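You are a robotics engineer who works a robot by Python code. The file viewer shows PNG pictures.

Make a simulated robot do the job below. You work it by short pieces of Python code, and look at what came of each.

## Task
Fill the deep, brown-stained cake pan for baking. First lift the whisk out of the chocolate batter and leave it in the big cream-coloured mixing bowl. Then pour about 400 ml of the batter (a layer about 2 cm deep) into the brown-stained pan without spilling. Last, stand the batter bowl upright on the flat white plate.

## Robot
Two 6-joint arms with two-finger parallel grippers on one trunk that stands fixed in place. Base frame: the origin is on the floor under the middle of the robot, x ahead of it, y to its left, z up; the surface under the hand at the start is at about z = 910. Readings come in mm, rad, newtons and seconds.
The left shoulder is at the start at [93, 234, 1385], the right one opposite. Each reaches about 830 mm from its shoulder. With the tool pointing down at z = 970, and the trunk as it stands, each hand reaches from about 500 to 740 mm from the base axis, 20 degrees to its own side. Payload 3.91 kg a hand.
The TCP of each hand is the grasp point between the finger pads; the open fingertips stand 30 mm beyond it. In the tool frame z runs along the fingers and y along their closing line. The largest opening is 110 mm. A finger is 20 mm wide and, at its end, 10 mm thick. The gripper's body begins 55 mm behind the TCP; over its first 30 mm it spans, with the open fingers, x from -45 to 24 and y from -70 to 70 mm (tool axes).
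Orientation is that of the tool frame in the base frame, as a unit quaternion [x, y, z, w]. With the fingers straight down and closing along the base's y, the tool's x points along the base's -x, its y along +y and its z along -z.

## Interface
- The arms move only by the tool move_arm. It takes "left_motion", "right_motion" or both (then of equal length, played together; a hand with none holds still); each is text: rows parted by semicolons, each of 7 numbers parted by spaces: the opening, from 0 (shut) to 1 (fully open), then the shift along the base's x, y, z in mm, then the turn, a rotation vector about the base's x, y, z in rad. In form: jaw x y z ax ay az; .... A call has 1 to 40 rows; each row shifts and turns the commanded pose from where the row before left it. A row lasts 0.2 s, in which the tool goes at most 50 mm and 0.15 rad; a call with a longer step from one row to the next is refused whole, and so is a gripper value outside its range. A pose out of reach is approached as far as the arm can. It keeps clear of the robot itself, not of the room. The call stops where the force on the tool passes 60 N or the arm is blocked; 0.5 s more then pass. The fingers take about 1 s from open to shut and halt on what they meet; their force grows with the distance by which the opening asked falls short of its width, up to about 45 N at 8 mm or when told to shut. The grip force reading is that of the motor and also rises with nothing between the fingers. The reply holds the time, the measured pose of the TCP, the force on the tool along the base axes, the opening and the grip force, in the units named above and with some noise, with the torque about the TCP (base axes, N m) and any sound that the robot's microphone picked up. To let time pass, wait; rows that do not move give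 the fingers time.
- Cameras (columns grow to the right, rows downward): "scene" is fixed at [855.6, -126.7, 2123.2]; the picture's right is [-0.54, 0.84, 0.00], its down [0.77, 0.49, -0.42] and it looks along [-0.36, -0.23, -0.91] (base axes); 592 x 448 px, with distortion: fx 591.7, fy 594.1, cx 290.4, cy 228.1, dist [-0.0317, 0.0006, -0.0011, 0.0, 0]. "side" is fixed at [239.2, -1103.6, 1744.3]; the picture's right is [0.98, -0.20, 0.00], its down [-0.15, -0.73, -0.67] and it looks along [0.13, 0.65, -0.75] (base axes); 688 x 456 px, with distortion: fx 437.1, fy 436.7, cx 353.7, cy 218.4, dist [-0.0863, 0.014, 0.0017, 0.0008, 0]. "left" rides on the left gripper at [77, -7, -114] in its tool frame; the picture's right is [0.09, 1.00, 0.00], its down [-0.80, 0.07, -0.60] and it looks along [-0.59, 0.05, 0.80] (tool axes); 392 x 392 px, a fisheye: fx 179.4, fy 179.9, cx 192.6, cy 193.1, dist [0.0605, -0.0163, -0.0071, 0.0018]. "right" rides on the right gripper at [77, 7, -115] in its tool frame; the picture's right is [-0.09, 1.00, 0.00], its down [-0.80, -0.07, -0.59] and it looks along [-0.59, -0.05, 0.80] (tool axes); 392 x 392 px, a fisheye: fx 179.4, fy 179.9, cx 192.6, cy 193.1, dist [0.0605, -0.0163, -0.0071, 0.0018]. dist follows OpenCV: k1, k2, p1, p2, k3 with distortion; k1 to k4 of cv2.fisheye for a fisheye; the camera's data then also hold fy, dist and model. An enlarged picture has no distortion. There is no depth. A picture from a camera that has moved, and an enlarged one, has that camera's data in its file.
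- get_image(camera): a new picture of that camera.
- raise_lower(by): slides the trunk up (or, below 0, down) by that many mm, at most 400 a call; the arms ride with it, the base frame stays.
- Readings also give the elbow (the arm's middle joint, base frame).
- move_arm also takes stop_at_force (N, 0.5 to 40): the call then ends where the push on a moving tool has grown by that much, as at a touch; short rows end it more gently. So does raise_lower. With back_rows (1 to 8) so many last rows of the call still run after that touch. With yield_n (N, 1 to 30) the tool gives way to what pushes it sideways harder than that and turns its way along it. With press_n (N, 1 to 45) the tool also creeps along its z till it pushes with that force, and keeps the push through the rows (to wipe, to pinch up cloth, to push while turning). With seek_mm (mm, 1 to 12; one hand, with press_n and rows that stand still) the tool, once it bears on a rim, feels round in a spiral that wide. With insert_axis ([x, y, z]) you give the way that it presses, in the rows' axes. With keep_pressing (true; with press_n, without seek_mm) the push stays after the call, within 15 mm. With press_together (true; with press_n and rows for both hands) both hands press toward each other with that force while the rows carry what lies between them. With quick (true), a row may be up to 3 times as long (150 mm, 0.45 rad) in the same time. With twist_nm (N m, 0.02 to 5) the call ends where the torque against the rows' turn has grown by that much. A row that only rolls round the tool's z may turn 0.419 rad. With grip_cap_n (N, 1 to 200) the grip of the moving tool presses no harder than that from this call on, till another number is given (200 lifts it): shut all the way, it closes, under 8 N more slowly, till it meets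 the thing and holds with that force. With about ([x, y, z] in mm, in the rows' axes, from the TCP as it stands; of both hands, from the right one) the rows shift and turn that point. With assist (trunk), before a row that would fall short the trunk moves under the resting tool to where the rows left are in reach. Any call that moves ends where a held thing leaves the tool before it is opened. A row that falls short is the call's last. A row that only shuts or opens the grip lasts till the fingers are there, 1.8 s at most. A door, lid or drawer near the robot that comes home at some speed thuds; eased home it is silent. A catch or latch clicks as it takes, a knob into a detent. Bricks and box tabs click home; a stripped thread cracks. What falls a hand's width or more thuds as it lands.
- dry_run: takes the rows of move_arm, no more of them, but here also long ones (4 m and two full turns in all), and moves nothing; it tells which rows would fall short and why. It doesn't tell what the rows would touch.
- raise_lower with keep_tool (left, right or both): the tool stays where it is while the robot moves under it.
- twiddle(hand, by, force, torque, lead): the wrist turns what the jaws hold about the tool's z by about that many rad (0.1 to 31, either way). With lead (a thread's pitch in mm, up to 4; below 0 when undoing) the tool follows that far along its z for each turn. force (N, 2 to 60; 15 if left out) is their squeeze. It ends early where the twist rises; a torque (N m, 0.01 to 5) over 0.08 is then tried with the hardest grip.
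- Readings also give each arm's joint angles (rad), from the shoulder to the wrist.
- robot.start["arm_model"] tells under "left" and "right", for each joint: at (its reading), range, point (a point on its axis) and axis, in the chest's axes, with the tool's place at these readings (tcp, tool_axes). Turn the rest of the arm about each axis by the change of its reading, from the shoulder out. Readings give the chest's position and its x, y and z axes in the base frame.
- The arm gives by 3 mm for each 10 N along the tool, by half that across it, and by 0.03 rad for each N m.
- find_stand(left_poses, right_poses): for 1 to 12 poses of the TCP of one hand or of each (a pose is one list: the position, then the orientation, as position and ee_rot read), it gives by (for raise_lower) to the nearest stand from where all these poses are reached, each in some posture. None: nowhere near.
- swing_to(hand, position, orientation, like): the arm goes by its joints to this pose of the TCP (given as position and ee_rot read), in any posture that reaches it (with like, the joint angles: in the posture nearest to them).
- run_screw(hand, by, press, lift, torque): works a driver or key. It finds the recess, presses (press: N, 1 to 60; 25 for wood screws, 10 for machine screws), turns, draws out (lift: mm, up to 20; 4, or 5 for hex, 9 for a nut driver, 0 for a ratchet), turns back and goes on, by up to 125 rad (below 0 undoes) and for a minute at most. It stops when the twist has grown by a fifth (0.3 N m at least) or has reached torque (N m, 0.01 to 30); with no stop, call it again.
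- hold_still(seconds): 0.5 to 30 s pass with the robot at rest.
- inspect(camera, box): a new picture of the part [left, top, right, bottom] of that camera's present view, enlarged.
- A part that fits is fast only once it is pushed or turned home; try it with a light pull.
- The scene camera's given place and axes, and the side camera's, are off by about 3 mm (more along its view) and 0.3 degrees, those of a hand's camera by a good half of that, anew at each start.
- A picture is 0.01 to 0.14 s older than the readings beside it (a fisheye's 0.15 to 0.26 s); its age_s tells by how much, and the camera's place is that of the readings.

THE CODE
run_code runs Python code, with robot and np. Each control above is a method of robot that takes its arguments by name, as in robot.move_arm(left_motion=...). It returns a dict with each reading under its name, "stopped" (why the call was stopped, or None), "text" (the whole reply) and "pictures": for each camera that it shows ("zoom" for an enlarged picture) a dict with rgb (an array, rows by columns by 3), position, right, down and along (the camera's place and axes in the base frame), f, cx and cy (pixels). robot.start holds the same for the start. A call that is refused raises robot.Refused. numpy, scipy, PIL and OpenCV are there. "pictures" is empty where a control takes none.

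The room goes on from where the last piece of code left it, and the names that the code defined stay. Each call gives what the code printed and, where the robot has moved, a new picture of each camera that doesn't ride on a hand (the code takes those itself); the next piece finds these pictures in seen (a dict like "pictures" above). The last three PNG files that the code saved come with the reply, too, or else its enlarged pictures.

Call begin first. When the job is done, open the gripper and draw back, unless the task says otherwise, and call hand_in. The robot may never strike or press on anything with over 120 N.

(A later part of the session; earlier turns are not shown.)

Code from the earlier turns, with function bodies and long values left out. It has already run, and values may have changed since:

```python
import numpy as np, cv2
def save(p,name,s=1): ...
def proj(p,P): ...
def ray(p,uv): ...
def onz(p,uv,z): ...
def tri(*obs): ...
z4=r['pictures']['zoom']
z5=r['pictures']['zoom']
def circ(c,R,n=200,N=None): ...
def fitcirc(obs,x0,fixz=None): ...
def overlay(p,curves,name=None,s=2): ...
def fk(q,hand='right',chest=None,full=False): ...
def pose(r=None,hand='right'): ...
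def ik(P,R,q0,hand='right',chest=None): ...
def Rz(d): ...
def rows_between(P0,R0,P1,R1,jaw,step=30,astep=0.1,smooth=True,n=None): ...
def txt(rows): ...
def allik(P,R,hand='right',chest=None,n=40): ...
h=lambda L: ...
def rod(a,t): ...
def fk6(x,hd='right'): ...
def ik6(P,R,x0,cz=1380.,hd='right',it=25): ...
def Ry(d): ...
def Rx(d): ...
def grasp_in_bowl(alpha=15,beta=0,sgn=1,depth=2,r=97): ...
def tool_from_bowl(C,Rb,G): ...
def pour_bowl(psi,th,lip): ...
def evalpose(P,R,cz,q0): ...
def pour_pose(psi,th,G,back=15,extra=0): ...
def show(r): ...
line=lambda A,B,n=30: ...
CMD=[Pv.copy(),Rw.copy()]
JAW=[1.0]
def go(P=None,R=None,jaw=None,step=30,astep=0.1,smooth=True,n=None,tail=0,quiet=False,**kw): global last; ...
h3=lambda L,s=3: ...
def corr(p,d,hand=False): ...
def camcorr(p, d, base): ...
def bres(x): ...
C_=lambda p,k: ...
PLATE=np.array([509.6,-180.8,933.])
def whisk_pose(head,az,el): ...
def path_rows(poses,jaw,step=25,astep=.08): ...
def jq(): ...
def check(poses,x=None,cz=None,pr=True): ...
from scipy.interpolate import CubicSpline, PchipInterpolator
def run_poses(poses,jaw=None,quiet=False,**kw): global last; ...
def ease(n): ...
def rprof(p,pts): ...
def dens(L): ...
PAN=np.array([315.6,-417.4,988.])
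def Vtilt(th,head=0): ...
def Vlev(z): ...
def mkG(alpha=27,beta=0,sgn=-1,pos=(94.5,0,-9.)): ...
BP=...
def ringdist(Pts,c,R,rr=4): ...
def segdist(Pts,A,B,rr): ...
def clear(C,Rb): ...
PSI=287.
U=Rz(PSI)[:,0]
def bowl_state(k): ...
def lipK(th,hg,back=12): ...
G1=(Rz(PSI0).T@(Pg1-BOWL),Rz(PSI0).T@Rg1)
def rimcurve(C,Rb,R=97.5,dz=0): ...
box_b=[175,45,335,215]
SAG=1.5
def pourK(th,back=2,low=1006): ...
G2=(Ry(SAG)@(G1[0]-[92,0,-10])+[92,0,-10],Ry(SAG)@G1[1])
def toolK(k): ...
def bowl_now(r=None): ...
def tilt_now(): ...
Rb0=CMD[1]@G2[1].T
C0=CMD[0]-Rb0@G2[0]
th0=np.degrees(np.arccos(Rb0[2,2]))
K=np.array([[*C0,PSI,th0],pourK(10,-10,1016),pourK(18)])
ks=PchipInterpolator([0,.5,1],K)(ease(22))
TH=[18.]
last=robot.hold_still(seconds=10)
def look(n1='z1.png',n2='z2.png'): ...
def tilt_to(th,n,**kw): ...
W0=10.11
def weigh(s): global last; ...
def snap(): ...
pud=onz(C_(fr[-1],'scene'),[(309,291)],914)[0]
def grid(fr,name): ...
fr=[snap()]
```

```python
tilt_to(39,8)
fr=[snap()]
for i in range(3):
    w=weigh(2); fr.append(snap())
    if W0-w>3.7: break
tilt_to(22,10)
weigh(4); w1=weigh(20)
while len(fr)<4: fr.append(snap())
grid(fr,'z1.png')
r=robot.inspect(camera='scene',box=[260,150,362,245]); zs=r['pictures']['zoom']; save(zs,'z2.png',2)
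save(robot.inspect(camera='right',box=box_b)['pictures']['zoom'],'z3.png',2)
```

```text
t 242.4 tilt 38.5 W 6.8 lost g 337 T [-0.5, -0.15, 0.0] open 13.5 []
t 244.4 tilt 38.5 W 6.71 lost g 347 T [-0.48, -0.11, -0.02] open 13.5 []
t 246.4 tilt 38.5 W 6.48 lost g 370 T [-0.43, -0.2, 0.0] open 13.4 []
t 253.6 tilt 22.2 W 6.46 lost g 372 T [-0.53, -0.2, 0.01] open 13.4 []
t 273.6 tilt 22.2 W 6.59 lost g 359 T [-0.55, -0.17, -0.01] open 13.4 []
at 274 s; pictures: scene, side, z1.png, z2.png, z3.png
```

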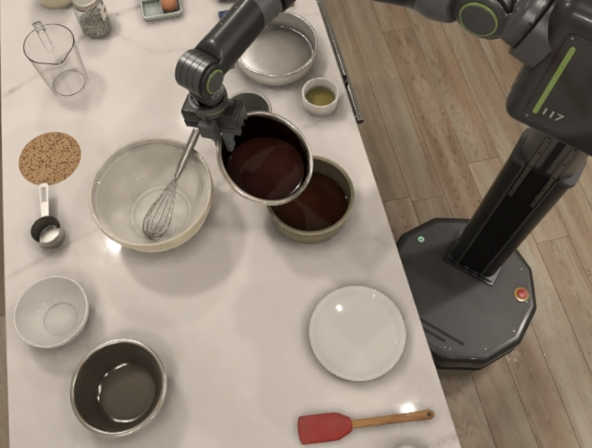

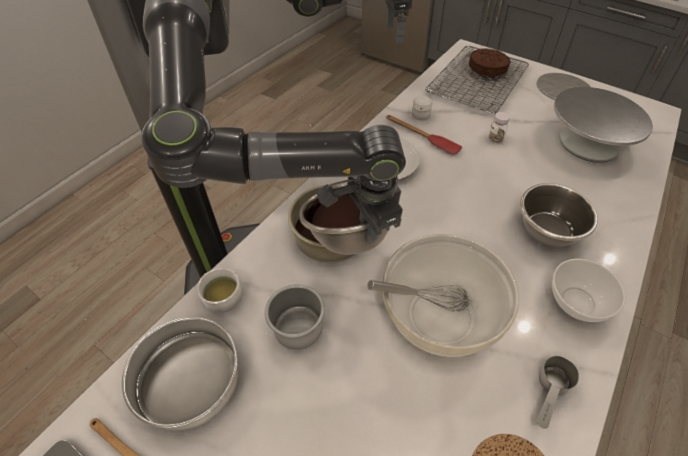

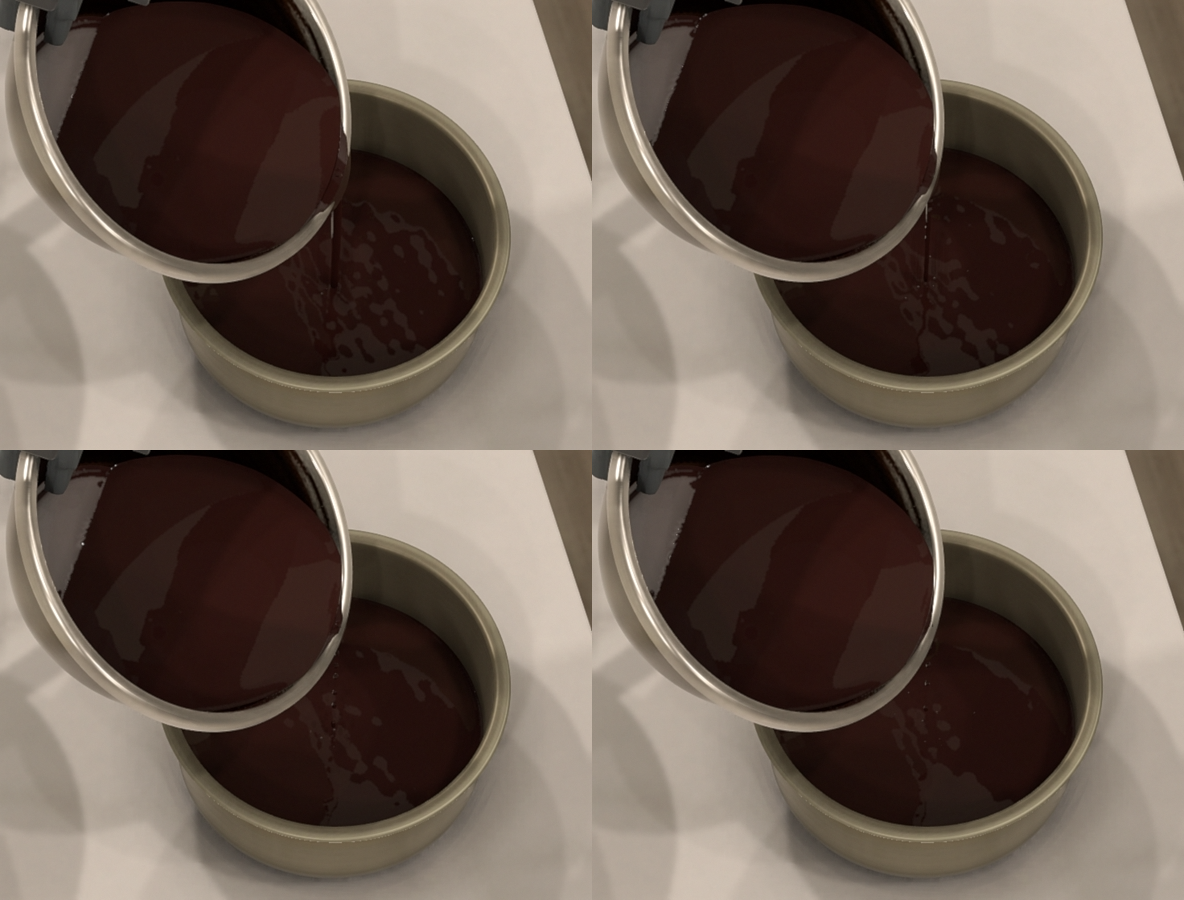

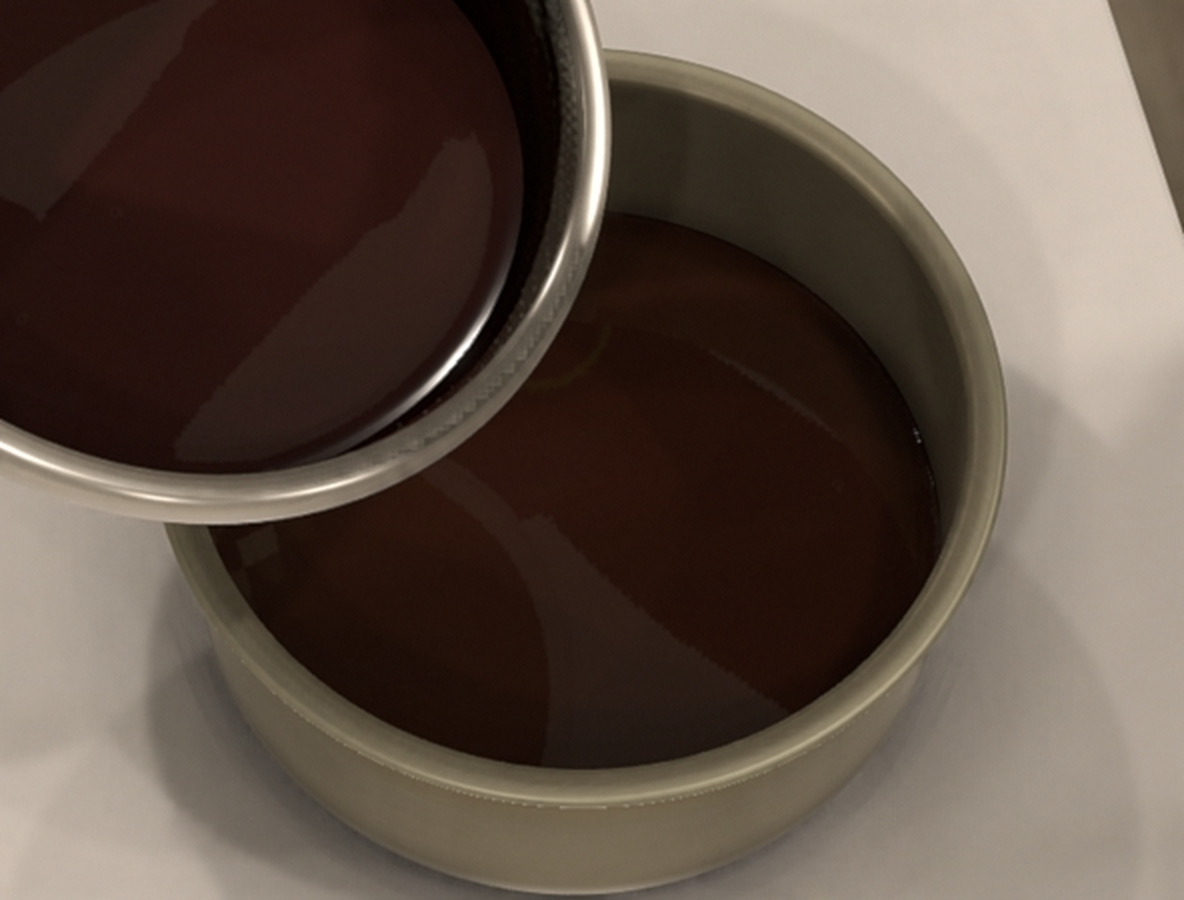

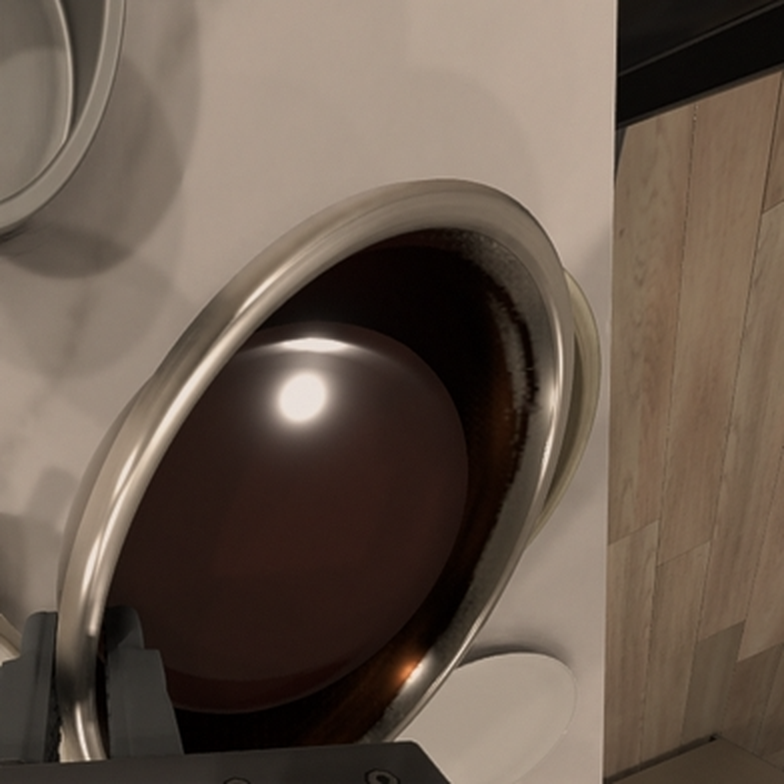

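```python
def edge_level(p,cam,angs,rfun,cen,zr=(915,945),dbg=None):
    q=C_(p,cam); im=cv2.GaussianBlur(np.asarray(p['rgb']).astype(np.float32),(0,0),.7); zs_=np.arange(*zr,.1); out=[]
    for a in np.radians(angs):
        Pts=np.c_[cen[0]+rfun(zs_)*np.cos(a),cen[1]+rfun(zs_)*np.sin(a),zs_]; uv=proj(q,Pts).astype(np.float32)
        v=cv2.remap(im[:,:,1],uv[:,0][None],uv[:,1][None],cv2.INTER_LINEAR)[0]; g=np.gradient(cv2.GaussianBlur(v[None],(0,0),4)[0])
        out.append(zs_[np.argmax(g if dbg is None else -g)])
    return np.array(out)
rf=lambda z:85.9+(z-921)*(89.2-85.9)/65
cen=(315.6,-417.2); angs=np.arange(150,205,5)
print('now',edge_level(zs,'scene',angs,rf,cen))
print('empty (olive/grey border)',edge_level(z4,'scene',angs,rf,cen,zr=(905,935),dbg=1))
r=robot.inspect(camera='side',box=[280,178,380,265]); zt=r['pictures']['zoom']
overlay(C_(zt,'side'),[circ([*cen,z],rf(z)) for z in (912,929)],'z1.png',2)
overlay(C_(z5,'side'),[circ([*cen,z],rf(z)) for z in (912,929)]+[circ([*cen,986.3],89.2),circ([*cen,910],84)],'z2.png',2)
overlay(C_(z4,'scene'),[circ([*cen,z],rf(z)) for z in (912,929)]+[circ([*cen,986.3],89.2),circ([*cen,910],84)],'z3.png',2)
```

```text
now [932.1 932.  931.9 931.7 931.7 931.8 931.6 931.7 931.8 931.7 931.9]
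empty (olive/grey border) [914.2 914.5 914.5 914.8 914.8 909.2 916.8 917.2 917.  917.2 917.3]
at 274 s; pictures: z1.png, z2.png, z3.png
```

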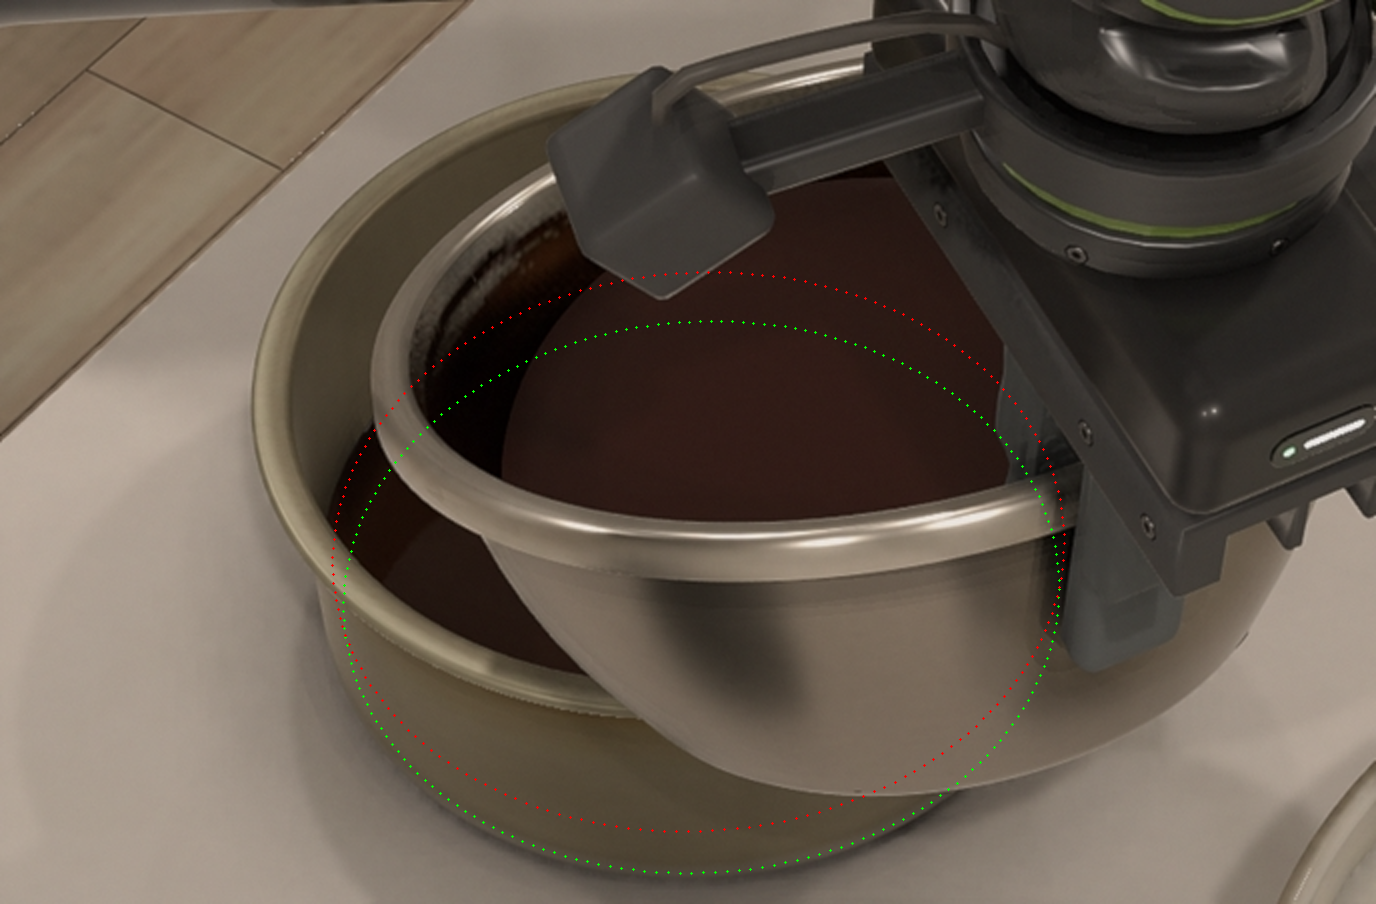

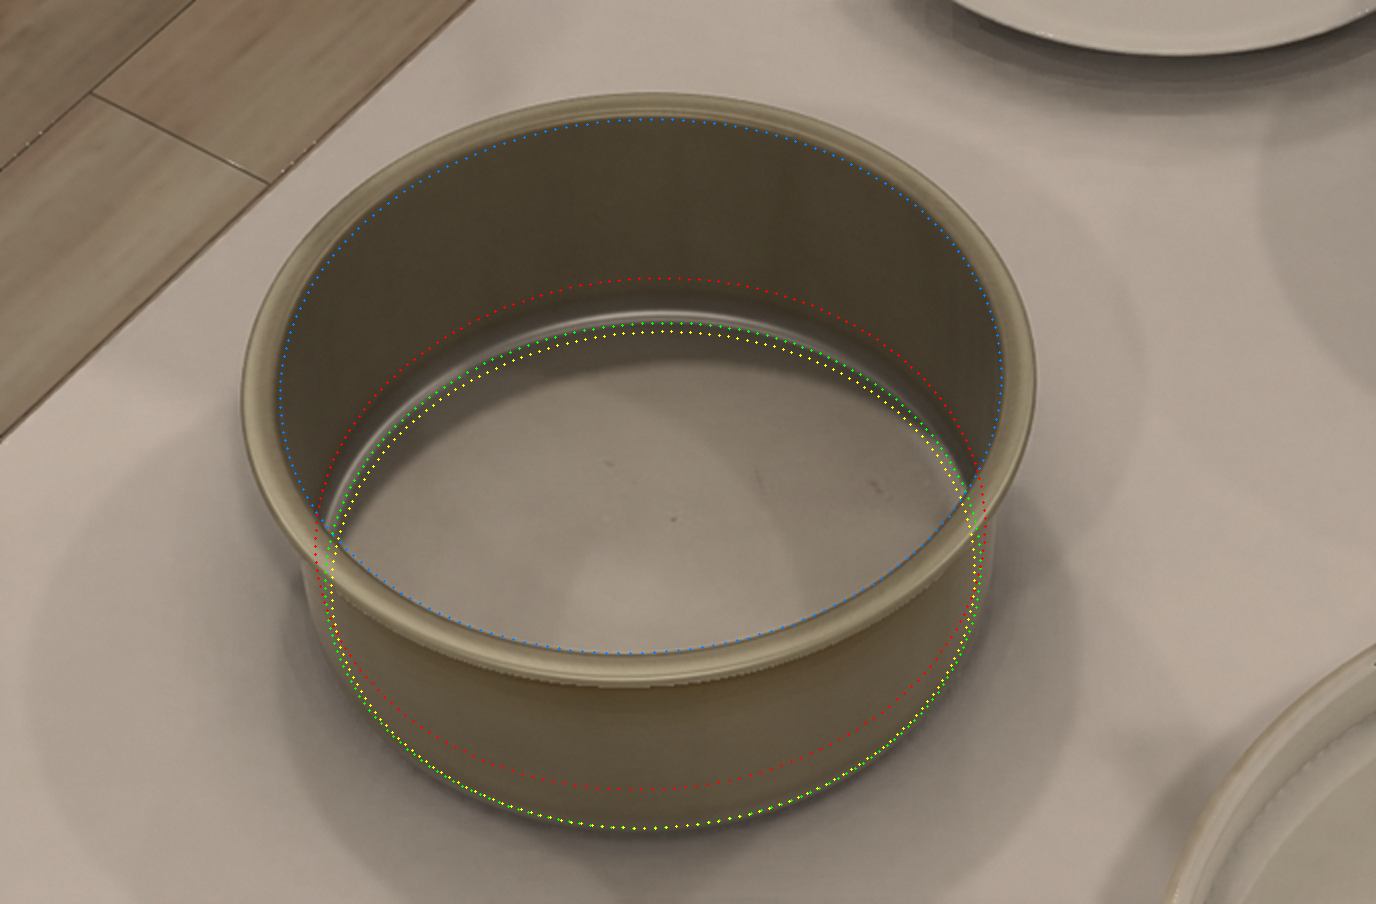

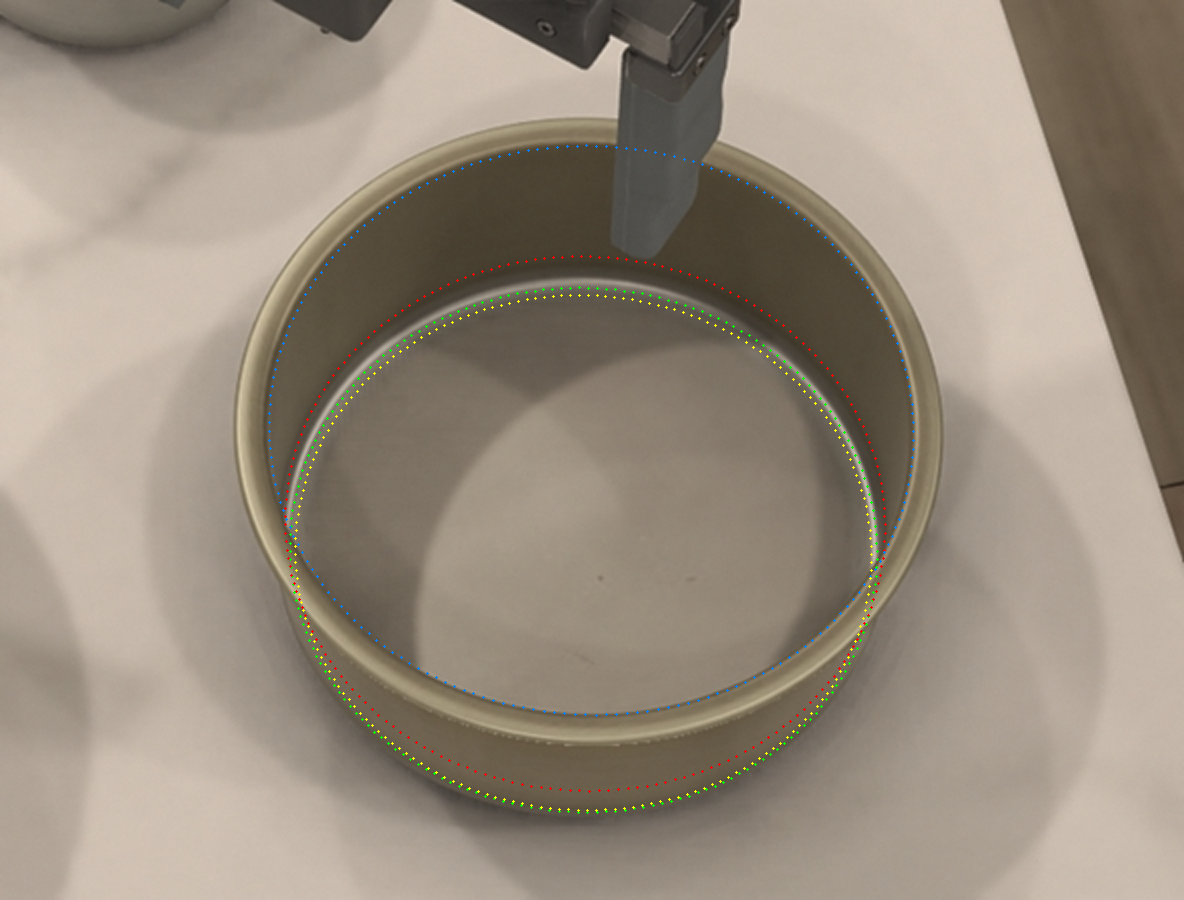

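```python
for a,b in [((600,578),(673,519)),((692,579),(609,464)),((585,657),(876,487))]:
    print(tri((C_(z4,'scene'),h([a])[0]),(C_(z5,'side'),h([b])[0])))
# outer wall radius from the silhouettes
for nm,p,cam,pts in [('sideL',z5,'side',[(301,565),(306,610),(320,655)]),('sideR',z5,'side',[(996,520),(994,565),(985,620)]),('scL',z4,'scene',[(283,600),(295,650)]),('scR',z4,'scene',[(877,620),(868,660)])]:
    for pt in pts:
        zs_=np.arange(905,985,.5); P=np.array([onz(C_(p,cam),h([pt]),z)[0] for z in zs_]); rr=np.hypot(P[:,0]-cen[0],P[:,1]-cen[1]); print(nm,zs_[rr.argmin()],round(rr.min(),1),end=' | ')
print()
for r_ in (85,86,87,88,89):
    print(r_,edge_level(zs,'scene',np.arange(150,205,10),lambda z:r_+0*z,cen),edge_level(zt,'side',np.arange(140,162,5),lambda z:r_+0*z,cen))
```

```text
(array([ 323.281, -406.273,  914.512]), [0.5419418025520162, 0.5419418025520518])
(array([ 309.502, -383.741,  914.4  ]), [0.2584545866058705, 0.258454586605797])
(array([ 364.458, -401.336,  921.31 ]), [14.578634226722633, 14.578634226722642])
sideL 934.0 90.1 | sideL 916.0 90.7 | sideL 905.0 89.2 | sideR 933.5 89.2 | sideR 915.5 89.0 | sideR 905.0 87.7 | scL 905.0 88.7 | scL 905.0 89.3 | scR 905.0 88.0 | scR 905.0 89.2 | 
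85 [936.1 935.5 934.8 934.5 934.3 934.4] [921.5 919.8 935.7 938.  940. ]
86 [933.5 933.3 932.6 932.4 932.6 932.7] [922.7 921.7 934.7 935.7 937.3]
87 [930.5 930.5 930.4 930.6 930.8 930.9] [924.8 924.5 932.9 933.7 934. ]
88 [927.7 928.1 928.3 928.6 928.9 929.2] [927.6 928.9 930.5 931.2 931.8]
89 [924.8 925.6 926.5 926.8 927.1 927.6] [927.3 926.9 928.3 928.5 928.8]
at 274 s; pictures: none, as the robot has not moved
```

```python
tilt_to(42,16)
fr=[snap()]
for i in range(3):
    w=weigh(2); fr.append(snap())
    if W0-w>4.35: break
tilt_to(24,10)
weigh(3); w2=weigh(25)
while len(fr)<4: fr.append(snap())
grid(fr,'z1.png')
r=robot.inspect(camera='scene',box=[260,150,362,245]); zs2=r['pictures']['zoom']; save(zs2,'z2.png',2)
print(edge_level(zs2,'scene',np.arange(150,205,10),lambda z:88.3+0*z,cen),edge_level(zs,'scene',np.arange(150,205,10),lambda z:88.3+0*z,cen))
```

```text
t 280.3 tilt 41.9 W 6.0 lost g 419 T [-0.39, -0.04, 0.01] open 13.4 []
t 282.3 tilt 41.9 W 5.74 lost g 445 T [-0.38, -0.09, 0.0] open 13.4 []
t 287.7 tilt 24.3 W 5.81 lost g 438 T [-0.44, -0.13, 0.0] open 13.4 []
t 312.7 tilt 24.3 W 5.81 lost g 438 T [-0.47, -0.11, -0.01] open 13.4 []
[929.7 930.7 930.9 931.1 931.4 931.7] [926.6 927.3 927.7 928.  928.3 928.7]
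at 313 s; pictures: scene, side, z1.png, z2.png
```

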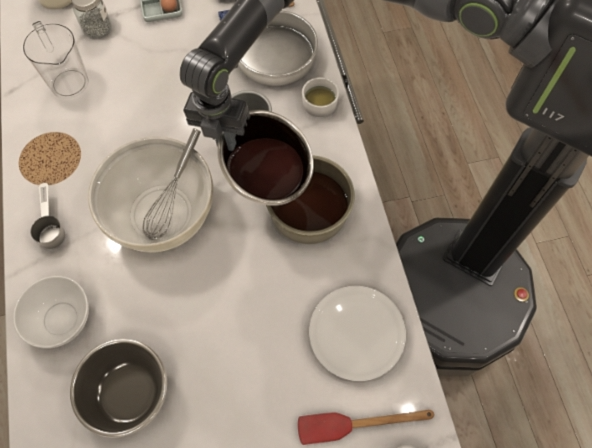

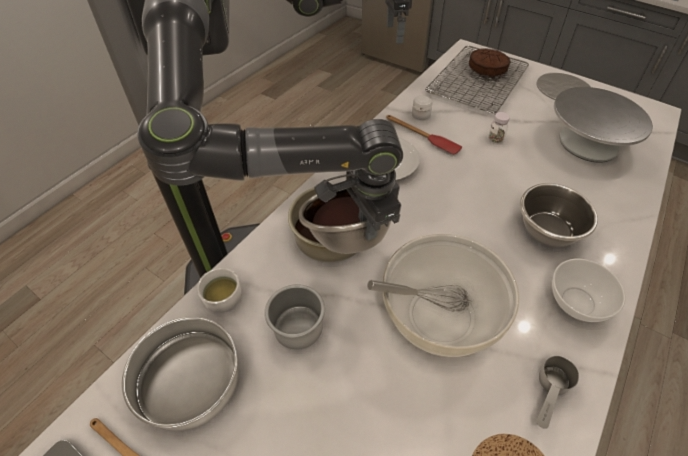

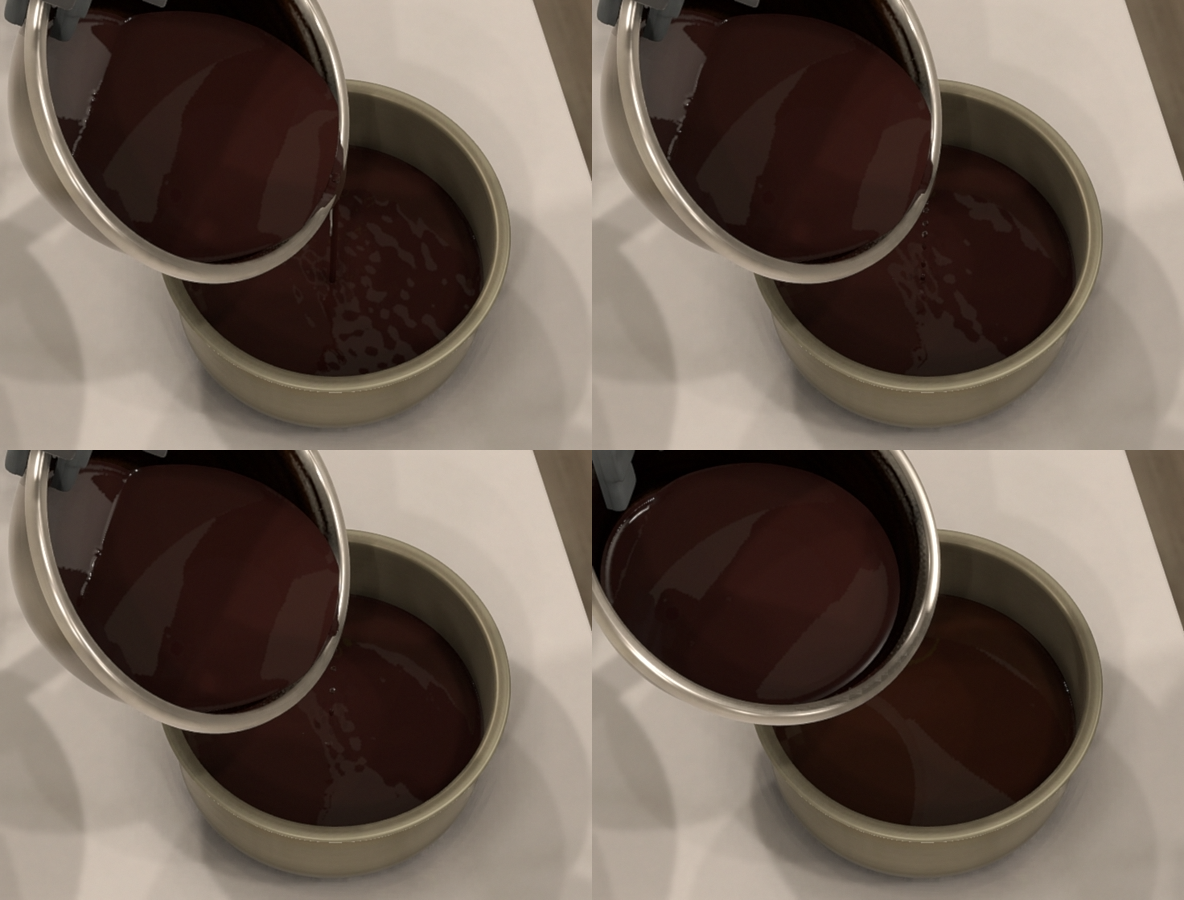

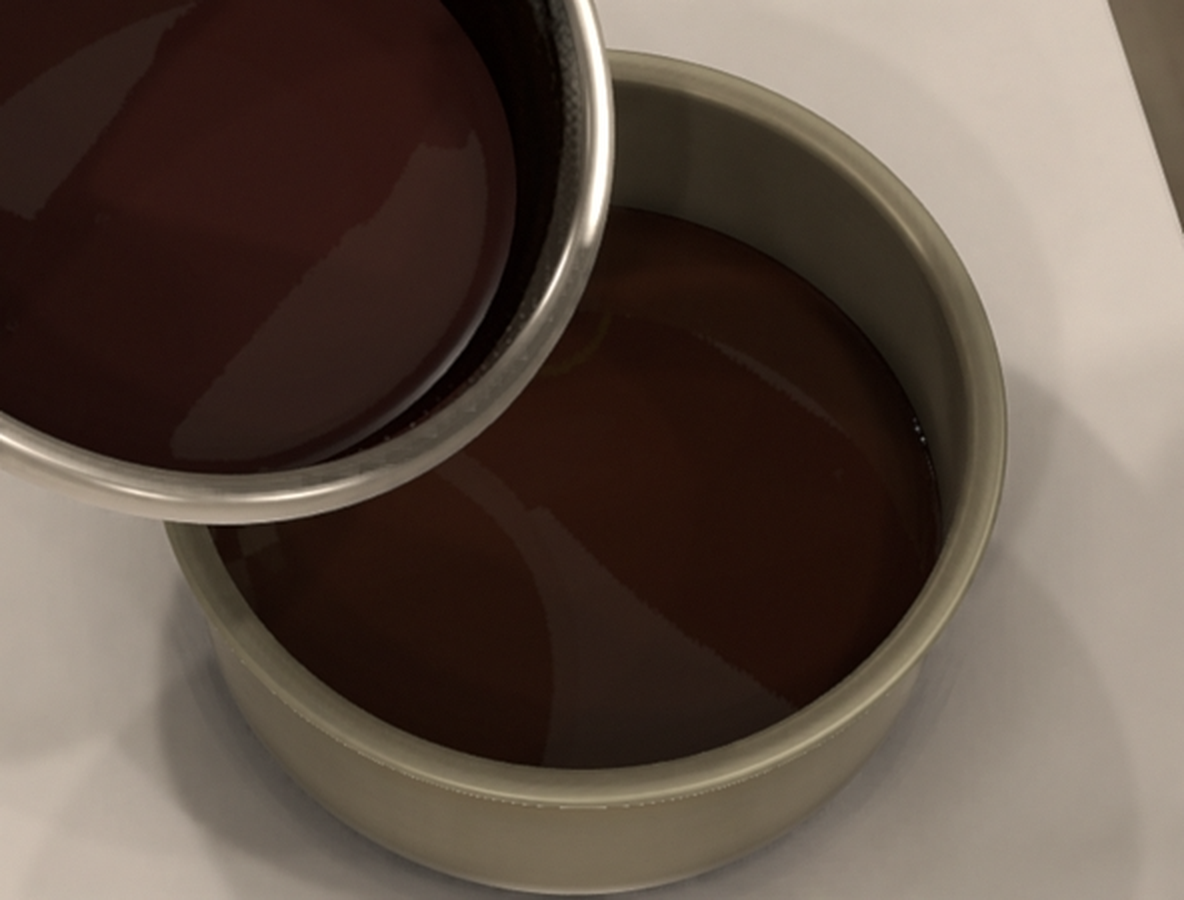

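```python
K=np.array([pourK(24),pourK(12,-12,1016),[340,-475,1112,PSI,0.5]])
ks=PchipInterpolator([0,.5,1],K)(ease(20)); print([clear(*bowl_state(k)) for k in ks[::6]])
run_poses([toolK(k) for k in ks],quiet=True); weigh(6)
K=np.array([[340,-475,1112,PSI,0.5],[440,-380,1110,266,0.3],[500,-240,1085,250,0.3],[PLATE[0],PLATE[1],1045,245,0.3]])
ks=PchipInterpolator([0,.38,.78,1],K)(ease(36)); poses=[toolK(k) for k in ks]
check(poses[::7]); print([clear(*bowl_state(k)) for k in ks[5::5]])
d=robot.dry_run(right_motion=txt(path_rows([tuple(CMD)]+poses[2::3],0,100,1)))['text']; print(d)
if 'every row' in d:
    run_poses(poses); weigh(8)
    C,Rb=bowl_now()
    r=robot.inspect(camera='scene',box=[280,250,430,395]); zu=r['pictures']['zoom']; overlay(C_(zu,'scene'),[rimcurve(C,Rb),circ(PLATE,99)],'z1.png',2)
    r=robot.inspect(camera='side',box=[280,110,440,265]); zv=r['pictures']['zoom']; overlay(C_(zv,'side'),[rimcurve(C,Rb),circ(PLATE,99)],'z2.png',2)
```

```text
[{'pan': 22, 'cream': 37, 'small': 87, 'whisk': 72, 'low': 1006}, {'pan': 29, 'cream': 42, 'small': 90, 'whisk': 77, 'low': 1012}, {'pan': 37, 'cream': 55, 'small': 99, 'whisk': 89, 'low': 1021}, {'pan': 39, 'cream': 68, 'small': 111, 'whisk': 99, 'low': 1026}]
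t 323.0 tilt 0.7 W 5.74 lost g 445 T [-0.57, -0.19, -0.03] open 13.4 []
[ 368. -562. 1103.] [ 0.08  1.13  1.25  1.54 -1.77 -0.54] err 0.2 margin 0.23 elbow [ 121. -553. 1296.]
[ 392. -540. 1102.] [ 0.11  1.09  1.29  1.54 -1.74 -0.36] err 0.0 margin 0.27 elbow [ 130. -546. 1286.]
[ 433. -475. 1100.] [ 0.14  0.99  1.45  1.48 -1.64  0.03] err 0.3 margin 0.37 elbow [ 140. -529. 1258.]
[ 464. -365. 1085.] [ 0.16  0.75  1.69  1.22 -1.61  0.48] err 0.0 margin 0.4 elbow [ 155. -474. 1195.]
[ 472. -288. 1055.] [ 0.16  0.49  1.78  0.94 -1.63  0.63] err 0.0 margin 0.38 elbow [ 159. -401. 1143.]
[ 472. -265. 1035.] [ 0.14  0.4   1.77  0.84 -1.62  0.63] err 0.0 margin 0.39 elbow [ 154. -371. 1127.]
[{'pan': 39, 'cream': 68, 'small': 132, 'whisk': 113, 'low': 1027}, {'pan': 38, 'cream': 80, 'small': 179, 'whisk': 151, 'low': 1026}, {'pan': 37, 'cream': 118, 'small': 244, 'whisk': 210, 'low': 1024}, {'pan': 58, 'cream': 178, 'small': 316, 'whisk': 288, 'low': 1013}, {'pan': 98, 'cream': 235, 'small': 370, 'whisk': 349, 'low': 995}, {'pan': 116, 'cream': 268, 'small': 397, 'whisk': 381, 'low': 970}, {'pan': 119, 'cream': 279, 'small': 406, 'whisk': 391, 'low': 960}]
every row is in reach
t 331.0 stop None P [471.3, -264.1, 1035.1] q [0.209, 0.948, 0.235, 0.049] F [-0.3, 0.4, -5.8] mF None T [-0.54, 0.26, 0.02] open 13.4 gf 44.8 j [0.141, 0.407, 0.0, 1.787, 0.84, -1.628, 0.641] chest 1442.2
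  >> ["right joints allow a turn about the tool's z of: [2.269, -3.491]"]
t 339.0 tilt 0.7 W 5.84 lost g 435 T [-0.53, 0.26, -0.01] open 13.4 []
at 339 s; pictures: scene, side, z1.png, z2.png
```

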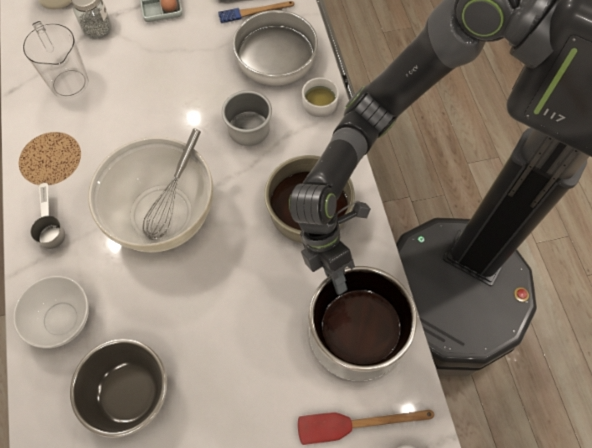

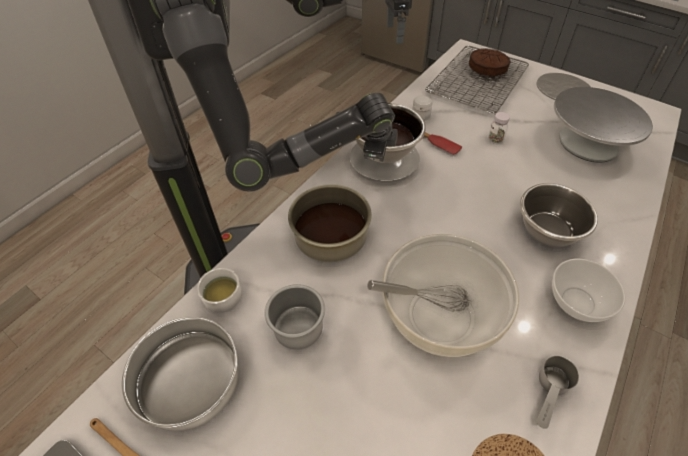

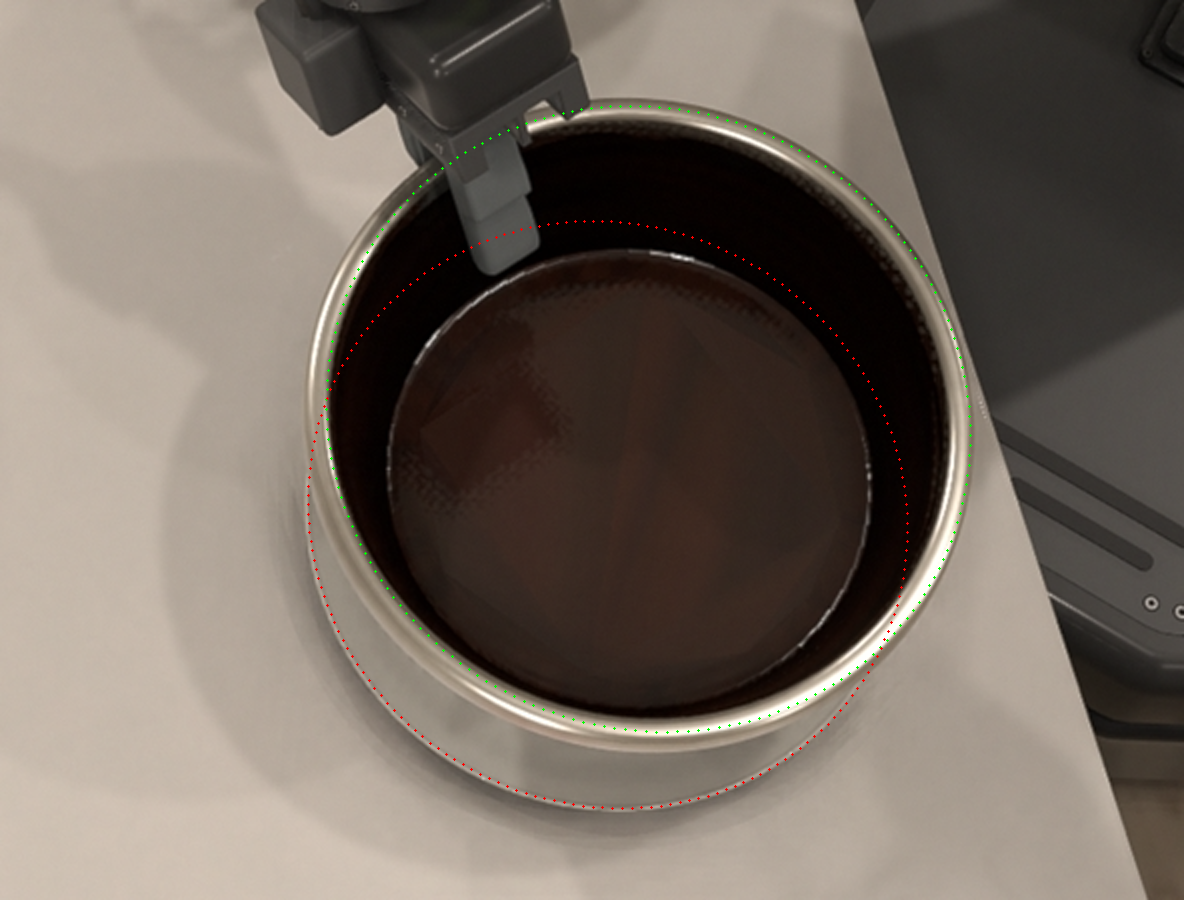

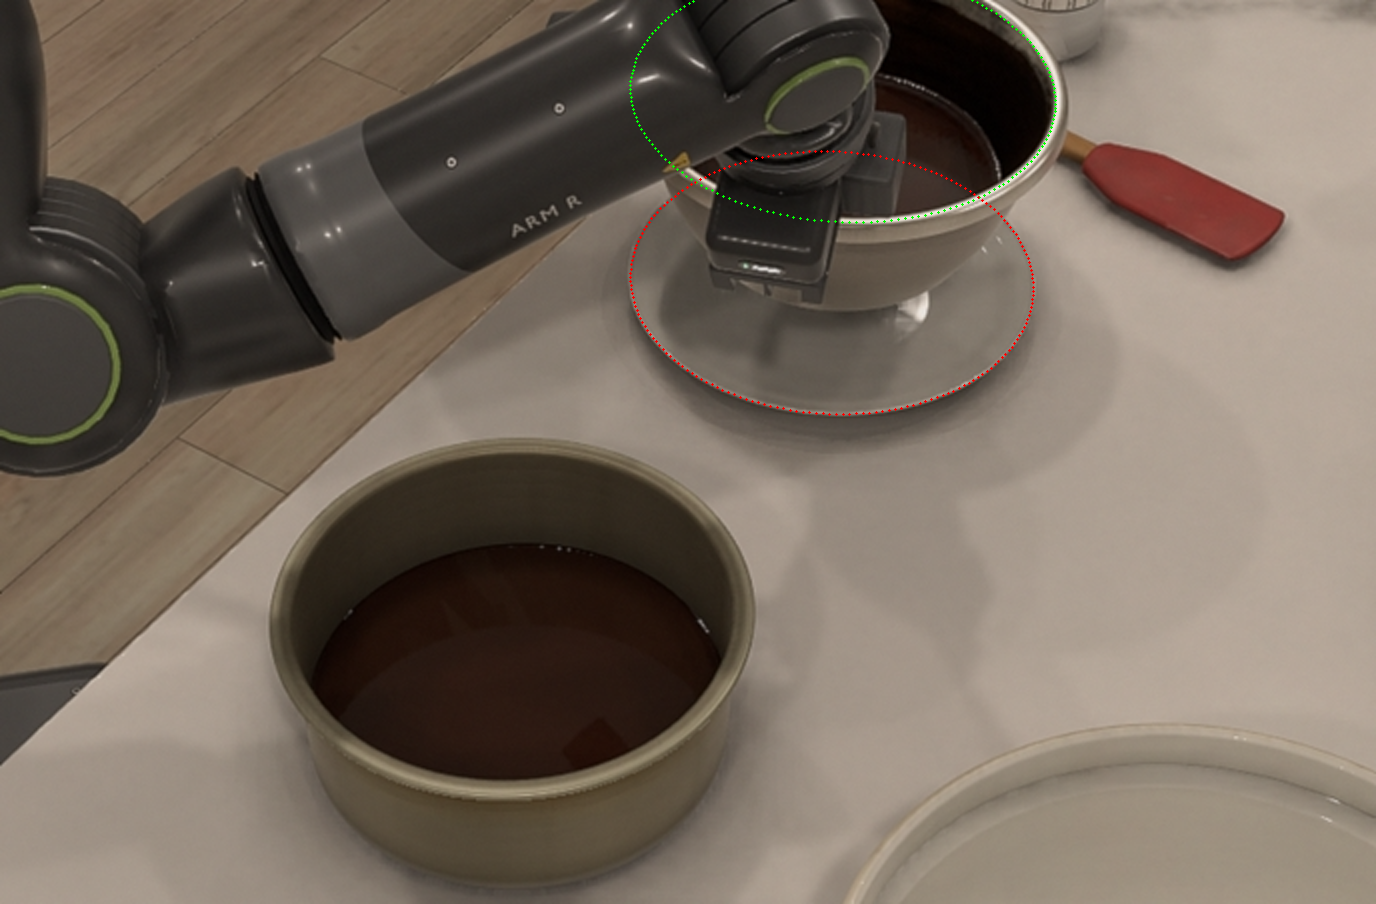

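```python
r=robot.inspect(camera='side',box=[280,178,380,265]); zt2=r['pictures']['zoom']
for r_ in (87,88,89): print(r_,edge_level(zt2,'side',np.arange(20,150,15),lambda z:r_+0*z,cen))
go(CMD[0]+[-1.5,-1,-24],step=6,stop_at_force=4)
if not last['stopped']: go(CMD[0]+[0,0,-24],step=1.2,smooth=False,stop_at_force=3.5)
weigh(3); print(bowl_now()[0])
save(robot.inspect(camera='side',box=[335,100,435,190])['pictures']['zoom'],'z1.png',1.5)
```

```text
87 [933.4 933.1 933.1 930.5 933.5 933.6 934.  934.4 935.3]
88 [931.1 931.6 931.8 929.5 932.5 932.6 932.9 933.2 931.3]
89 [926.3 930.  930.7 928.5 931.5 931.5 931.7 931.8 930.2]
t 340.6 stop None P [471.2, -265.6, 1012.4] q [0.209, 0.948, 0.235, 0.049] F [0.3, 0.2, -5.4] mF None T [-0.51, 0.23, 0.01] open 13.4 gf 44.9 j [0.126, 0.382, 0.0, 1.735, 0.812, -1.583, 0.588] chest 1442.2
  >> ["right joints allow a turn about the tool's z of: [2.269, -3.491]"]
t 345.0 stop stopped in row 19 (right hand): the force on the tool changed by as much as was asked; the commanded pose now lies on the row's line, as far along as the tool got P [471.0, -267.1, 990.4] q [0.209, 0.948, 0.236, 0.05] F [0.5, -0.3, -5.6] mF None T [-0.49, 0.23, 0.0] open 13.4 gf 44.6 j [0.113, 0.365, 0.0, 1.679, 0.798, -1.536, 0.539] chest 1442.2
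  >> ["right joints allow a turn about the tool's z of: [2.443, -3.491]", "stopped in row 19 (right hand): the force on the tool changed by as much as was asked; the commanded pose now lies on the row's line, as far along as the tool got"]
t 348.0 tilt 0.7 W 5.39 lost g 481 T [-0.5, 0.25, 0.01] open 13.4 []
[ 508.9  -183.09  999.45]
at 348 s; pictures: scene, side, z1.png
```

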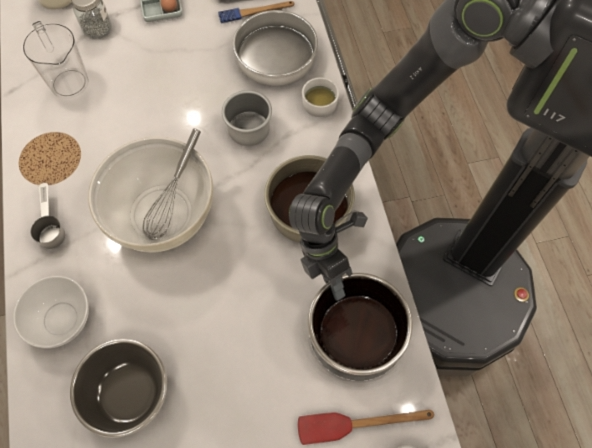

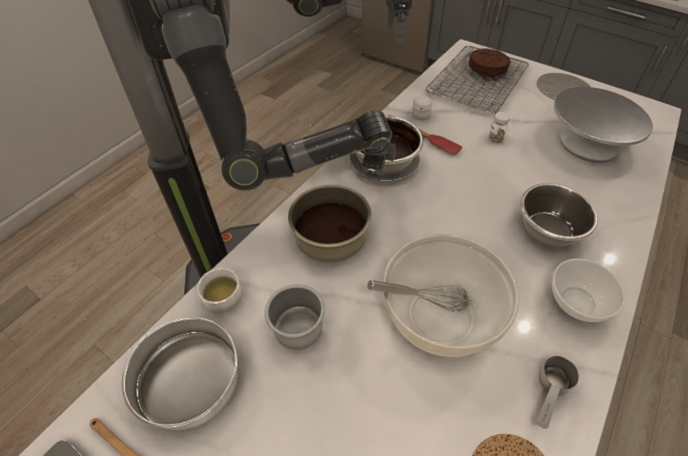

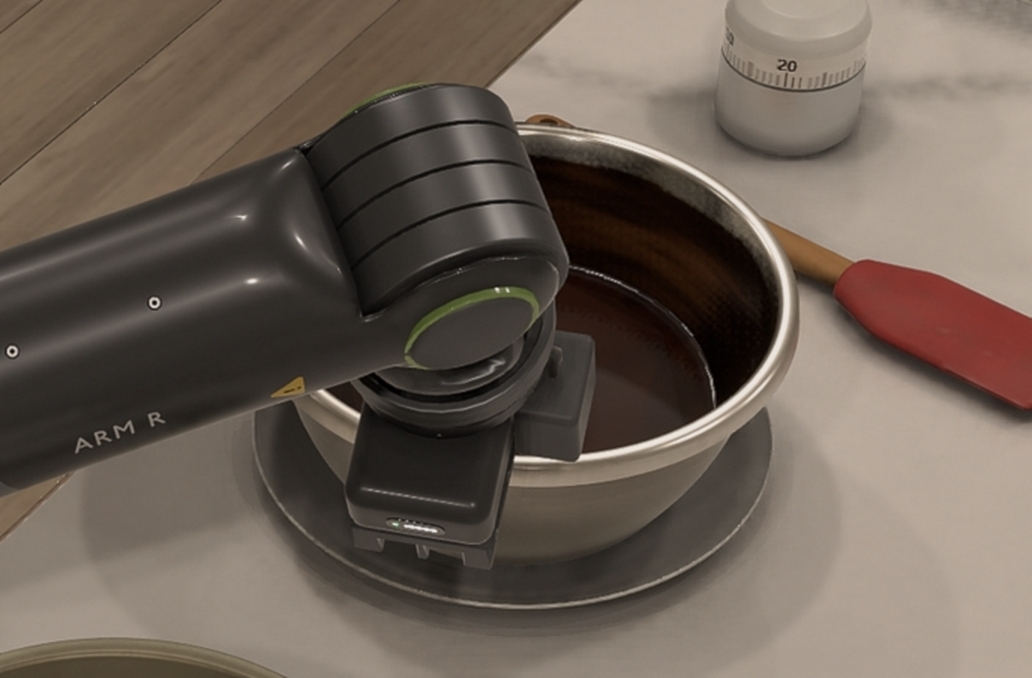

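```python
for i in range(6):
    go(CMD[0]+[0,0,-0.8],n=2,tail=5,quiet=True); fz=last['right_mean force'][2]; print(last['right_position'],last['right_mean force'],last['right_wrist_torque'])
    if fz>-1.5: break
if fz>-3:
    last=robot.move_arm(right_motion='0.1 0 0 0 0 0 0; 0.13 0 0 0 0 0 0; 0.17 0 0 0 0 0 0; 0.22 0 0 0 0 0 0; 0.28 0 0 0 0 0 0; 0.34 0 0 0 0 0 0; 0.34 0 0 0 0 0 0; 0.34 0 0 0 0 0 0'); JAW[0]=.34; show(last)
    last=robot.hold_still(seconds=1.5); show(last)
    save(robot.inspect(camera='right',box=[140,110,270,225])['pictures']['zoom'],'z1.png',2)
    go(CMD[0]-CMD[1][:,2]*70,step=12,stop_at_force=4)
    save(robot.get_image(camera='right')['pictures']['right'],'z2.png',2)
```

```text
[471.4, -266.2, 991.0] [0.11, -0.22, -3.82] [-0.44, 0.09, -0.03]
[471.6, -266.5, 990.8] [-1.23, -0.29, -0.57] [-0.35, 0.1, 0.06]
t 355.8 stop None P [471.2, -266.9, 990.9] q [0.211, 0.947, 0.236, 0.05] F [-0.6, -0.7, -0.7] mF [0.01, -0.13, -0.68] T [0.01, 0.0, 0.01] open 36.9 gf 0.0 j [0.112, 0.368, 0.0, 1.676, 0.801, -1.529, 0.543] chest 1441.2
  >> ["right joints allow a turn about the tool's z of: [2.443, -3.491]"]
t 357.3 stop None P [471.1, -267.0, 991.0] q [0.211, 0.947, 0.236, 0.05] F [0.3, 0.3, -0.1] mF [-0.17, -0.06, 0.12] T [-0.01, 0.0, -0.01] open 36.9 gf 0.0 j [0.112, 0.368, 0.0, 1.676, 0.801, -1.529, 0.543] chest 1441.2
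t 360.8 stop None P [456.8, -295.1, 1050.6] q [0.211, 0.947, 0.236, 0.05] F [-0.4, 0.6, 0.4] mF None T [-0.02, 0.02, -0.02] open 36.9 gf 0.2 j [0.105, 0.532, 0.0, 1.834, 0.962, -1.602, 0.679] chest 1441.2
  >> ["right joints allow a turn about the tool's z of: [2.269, -3.665]"]
at 361 s; pictures: scene, side, z1.png, z2.png
```

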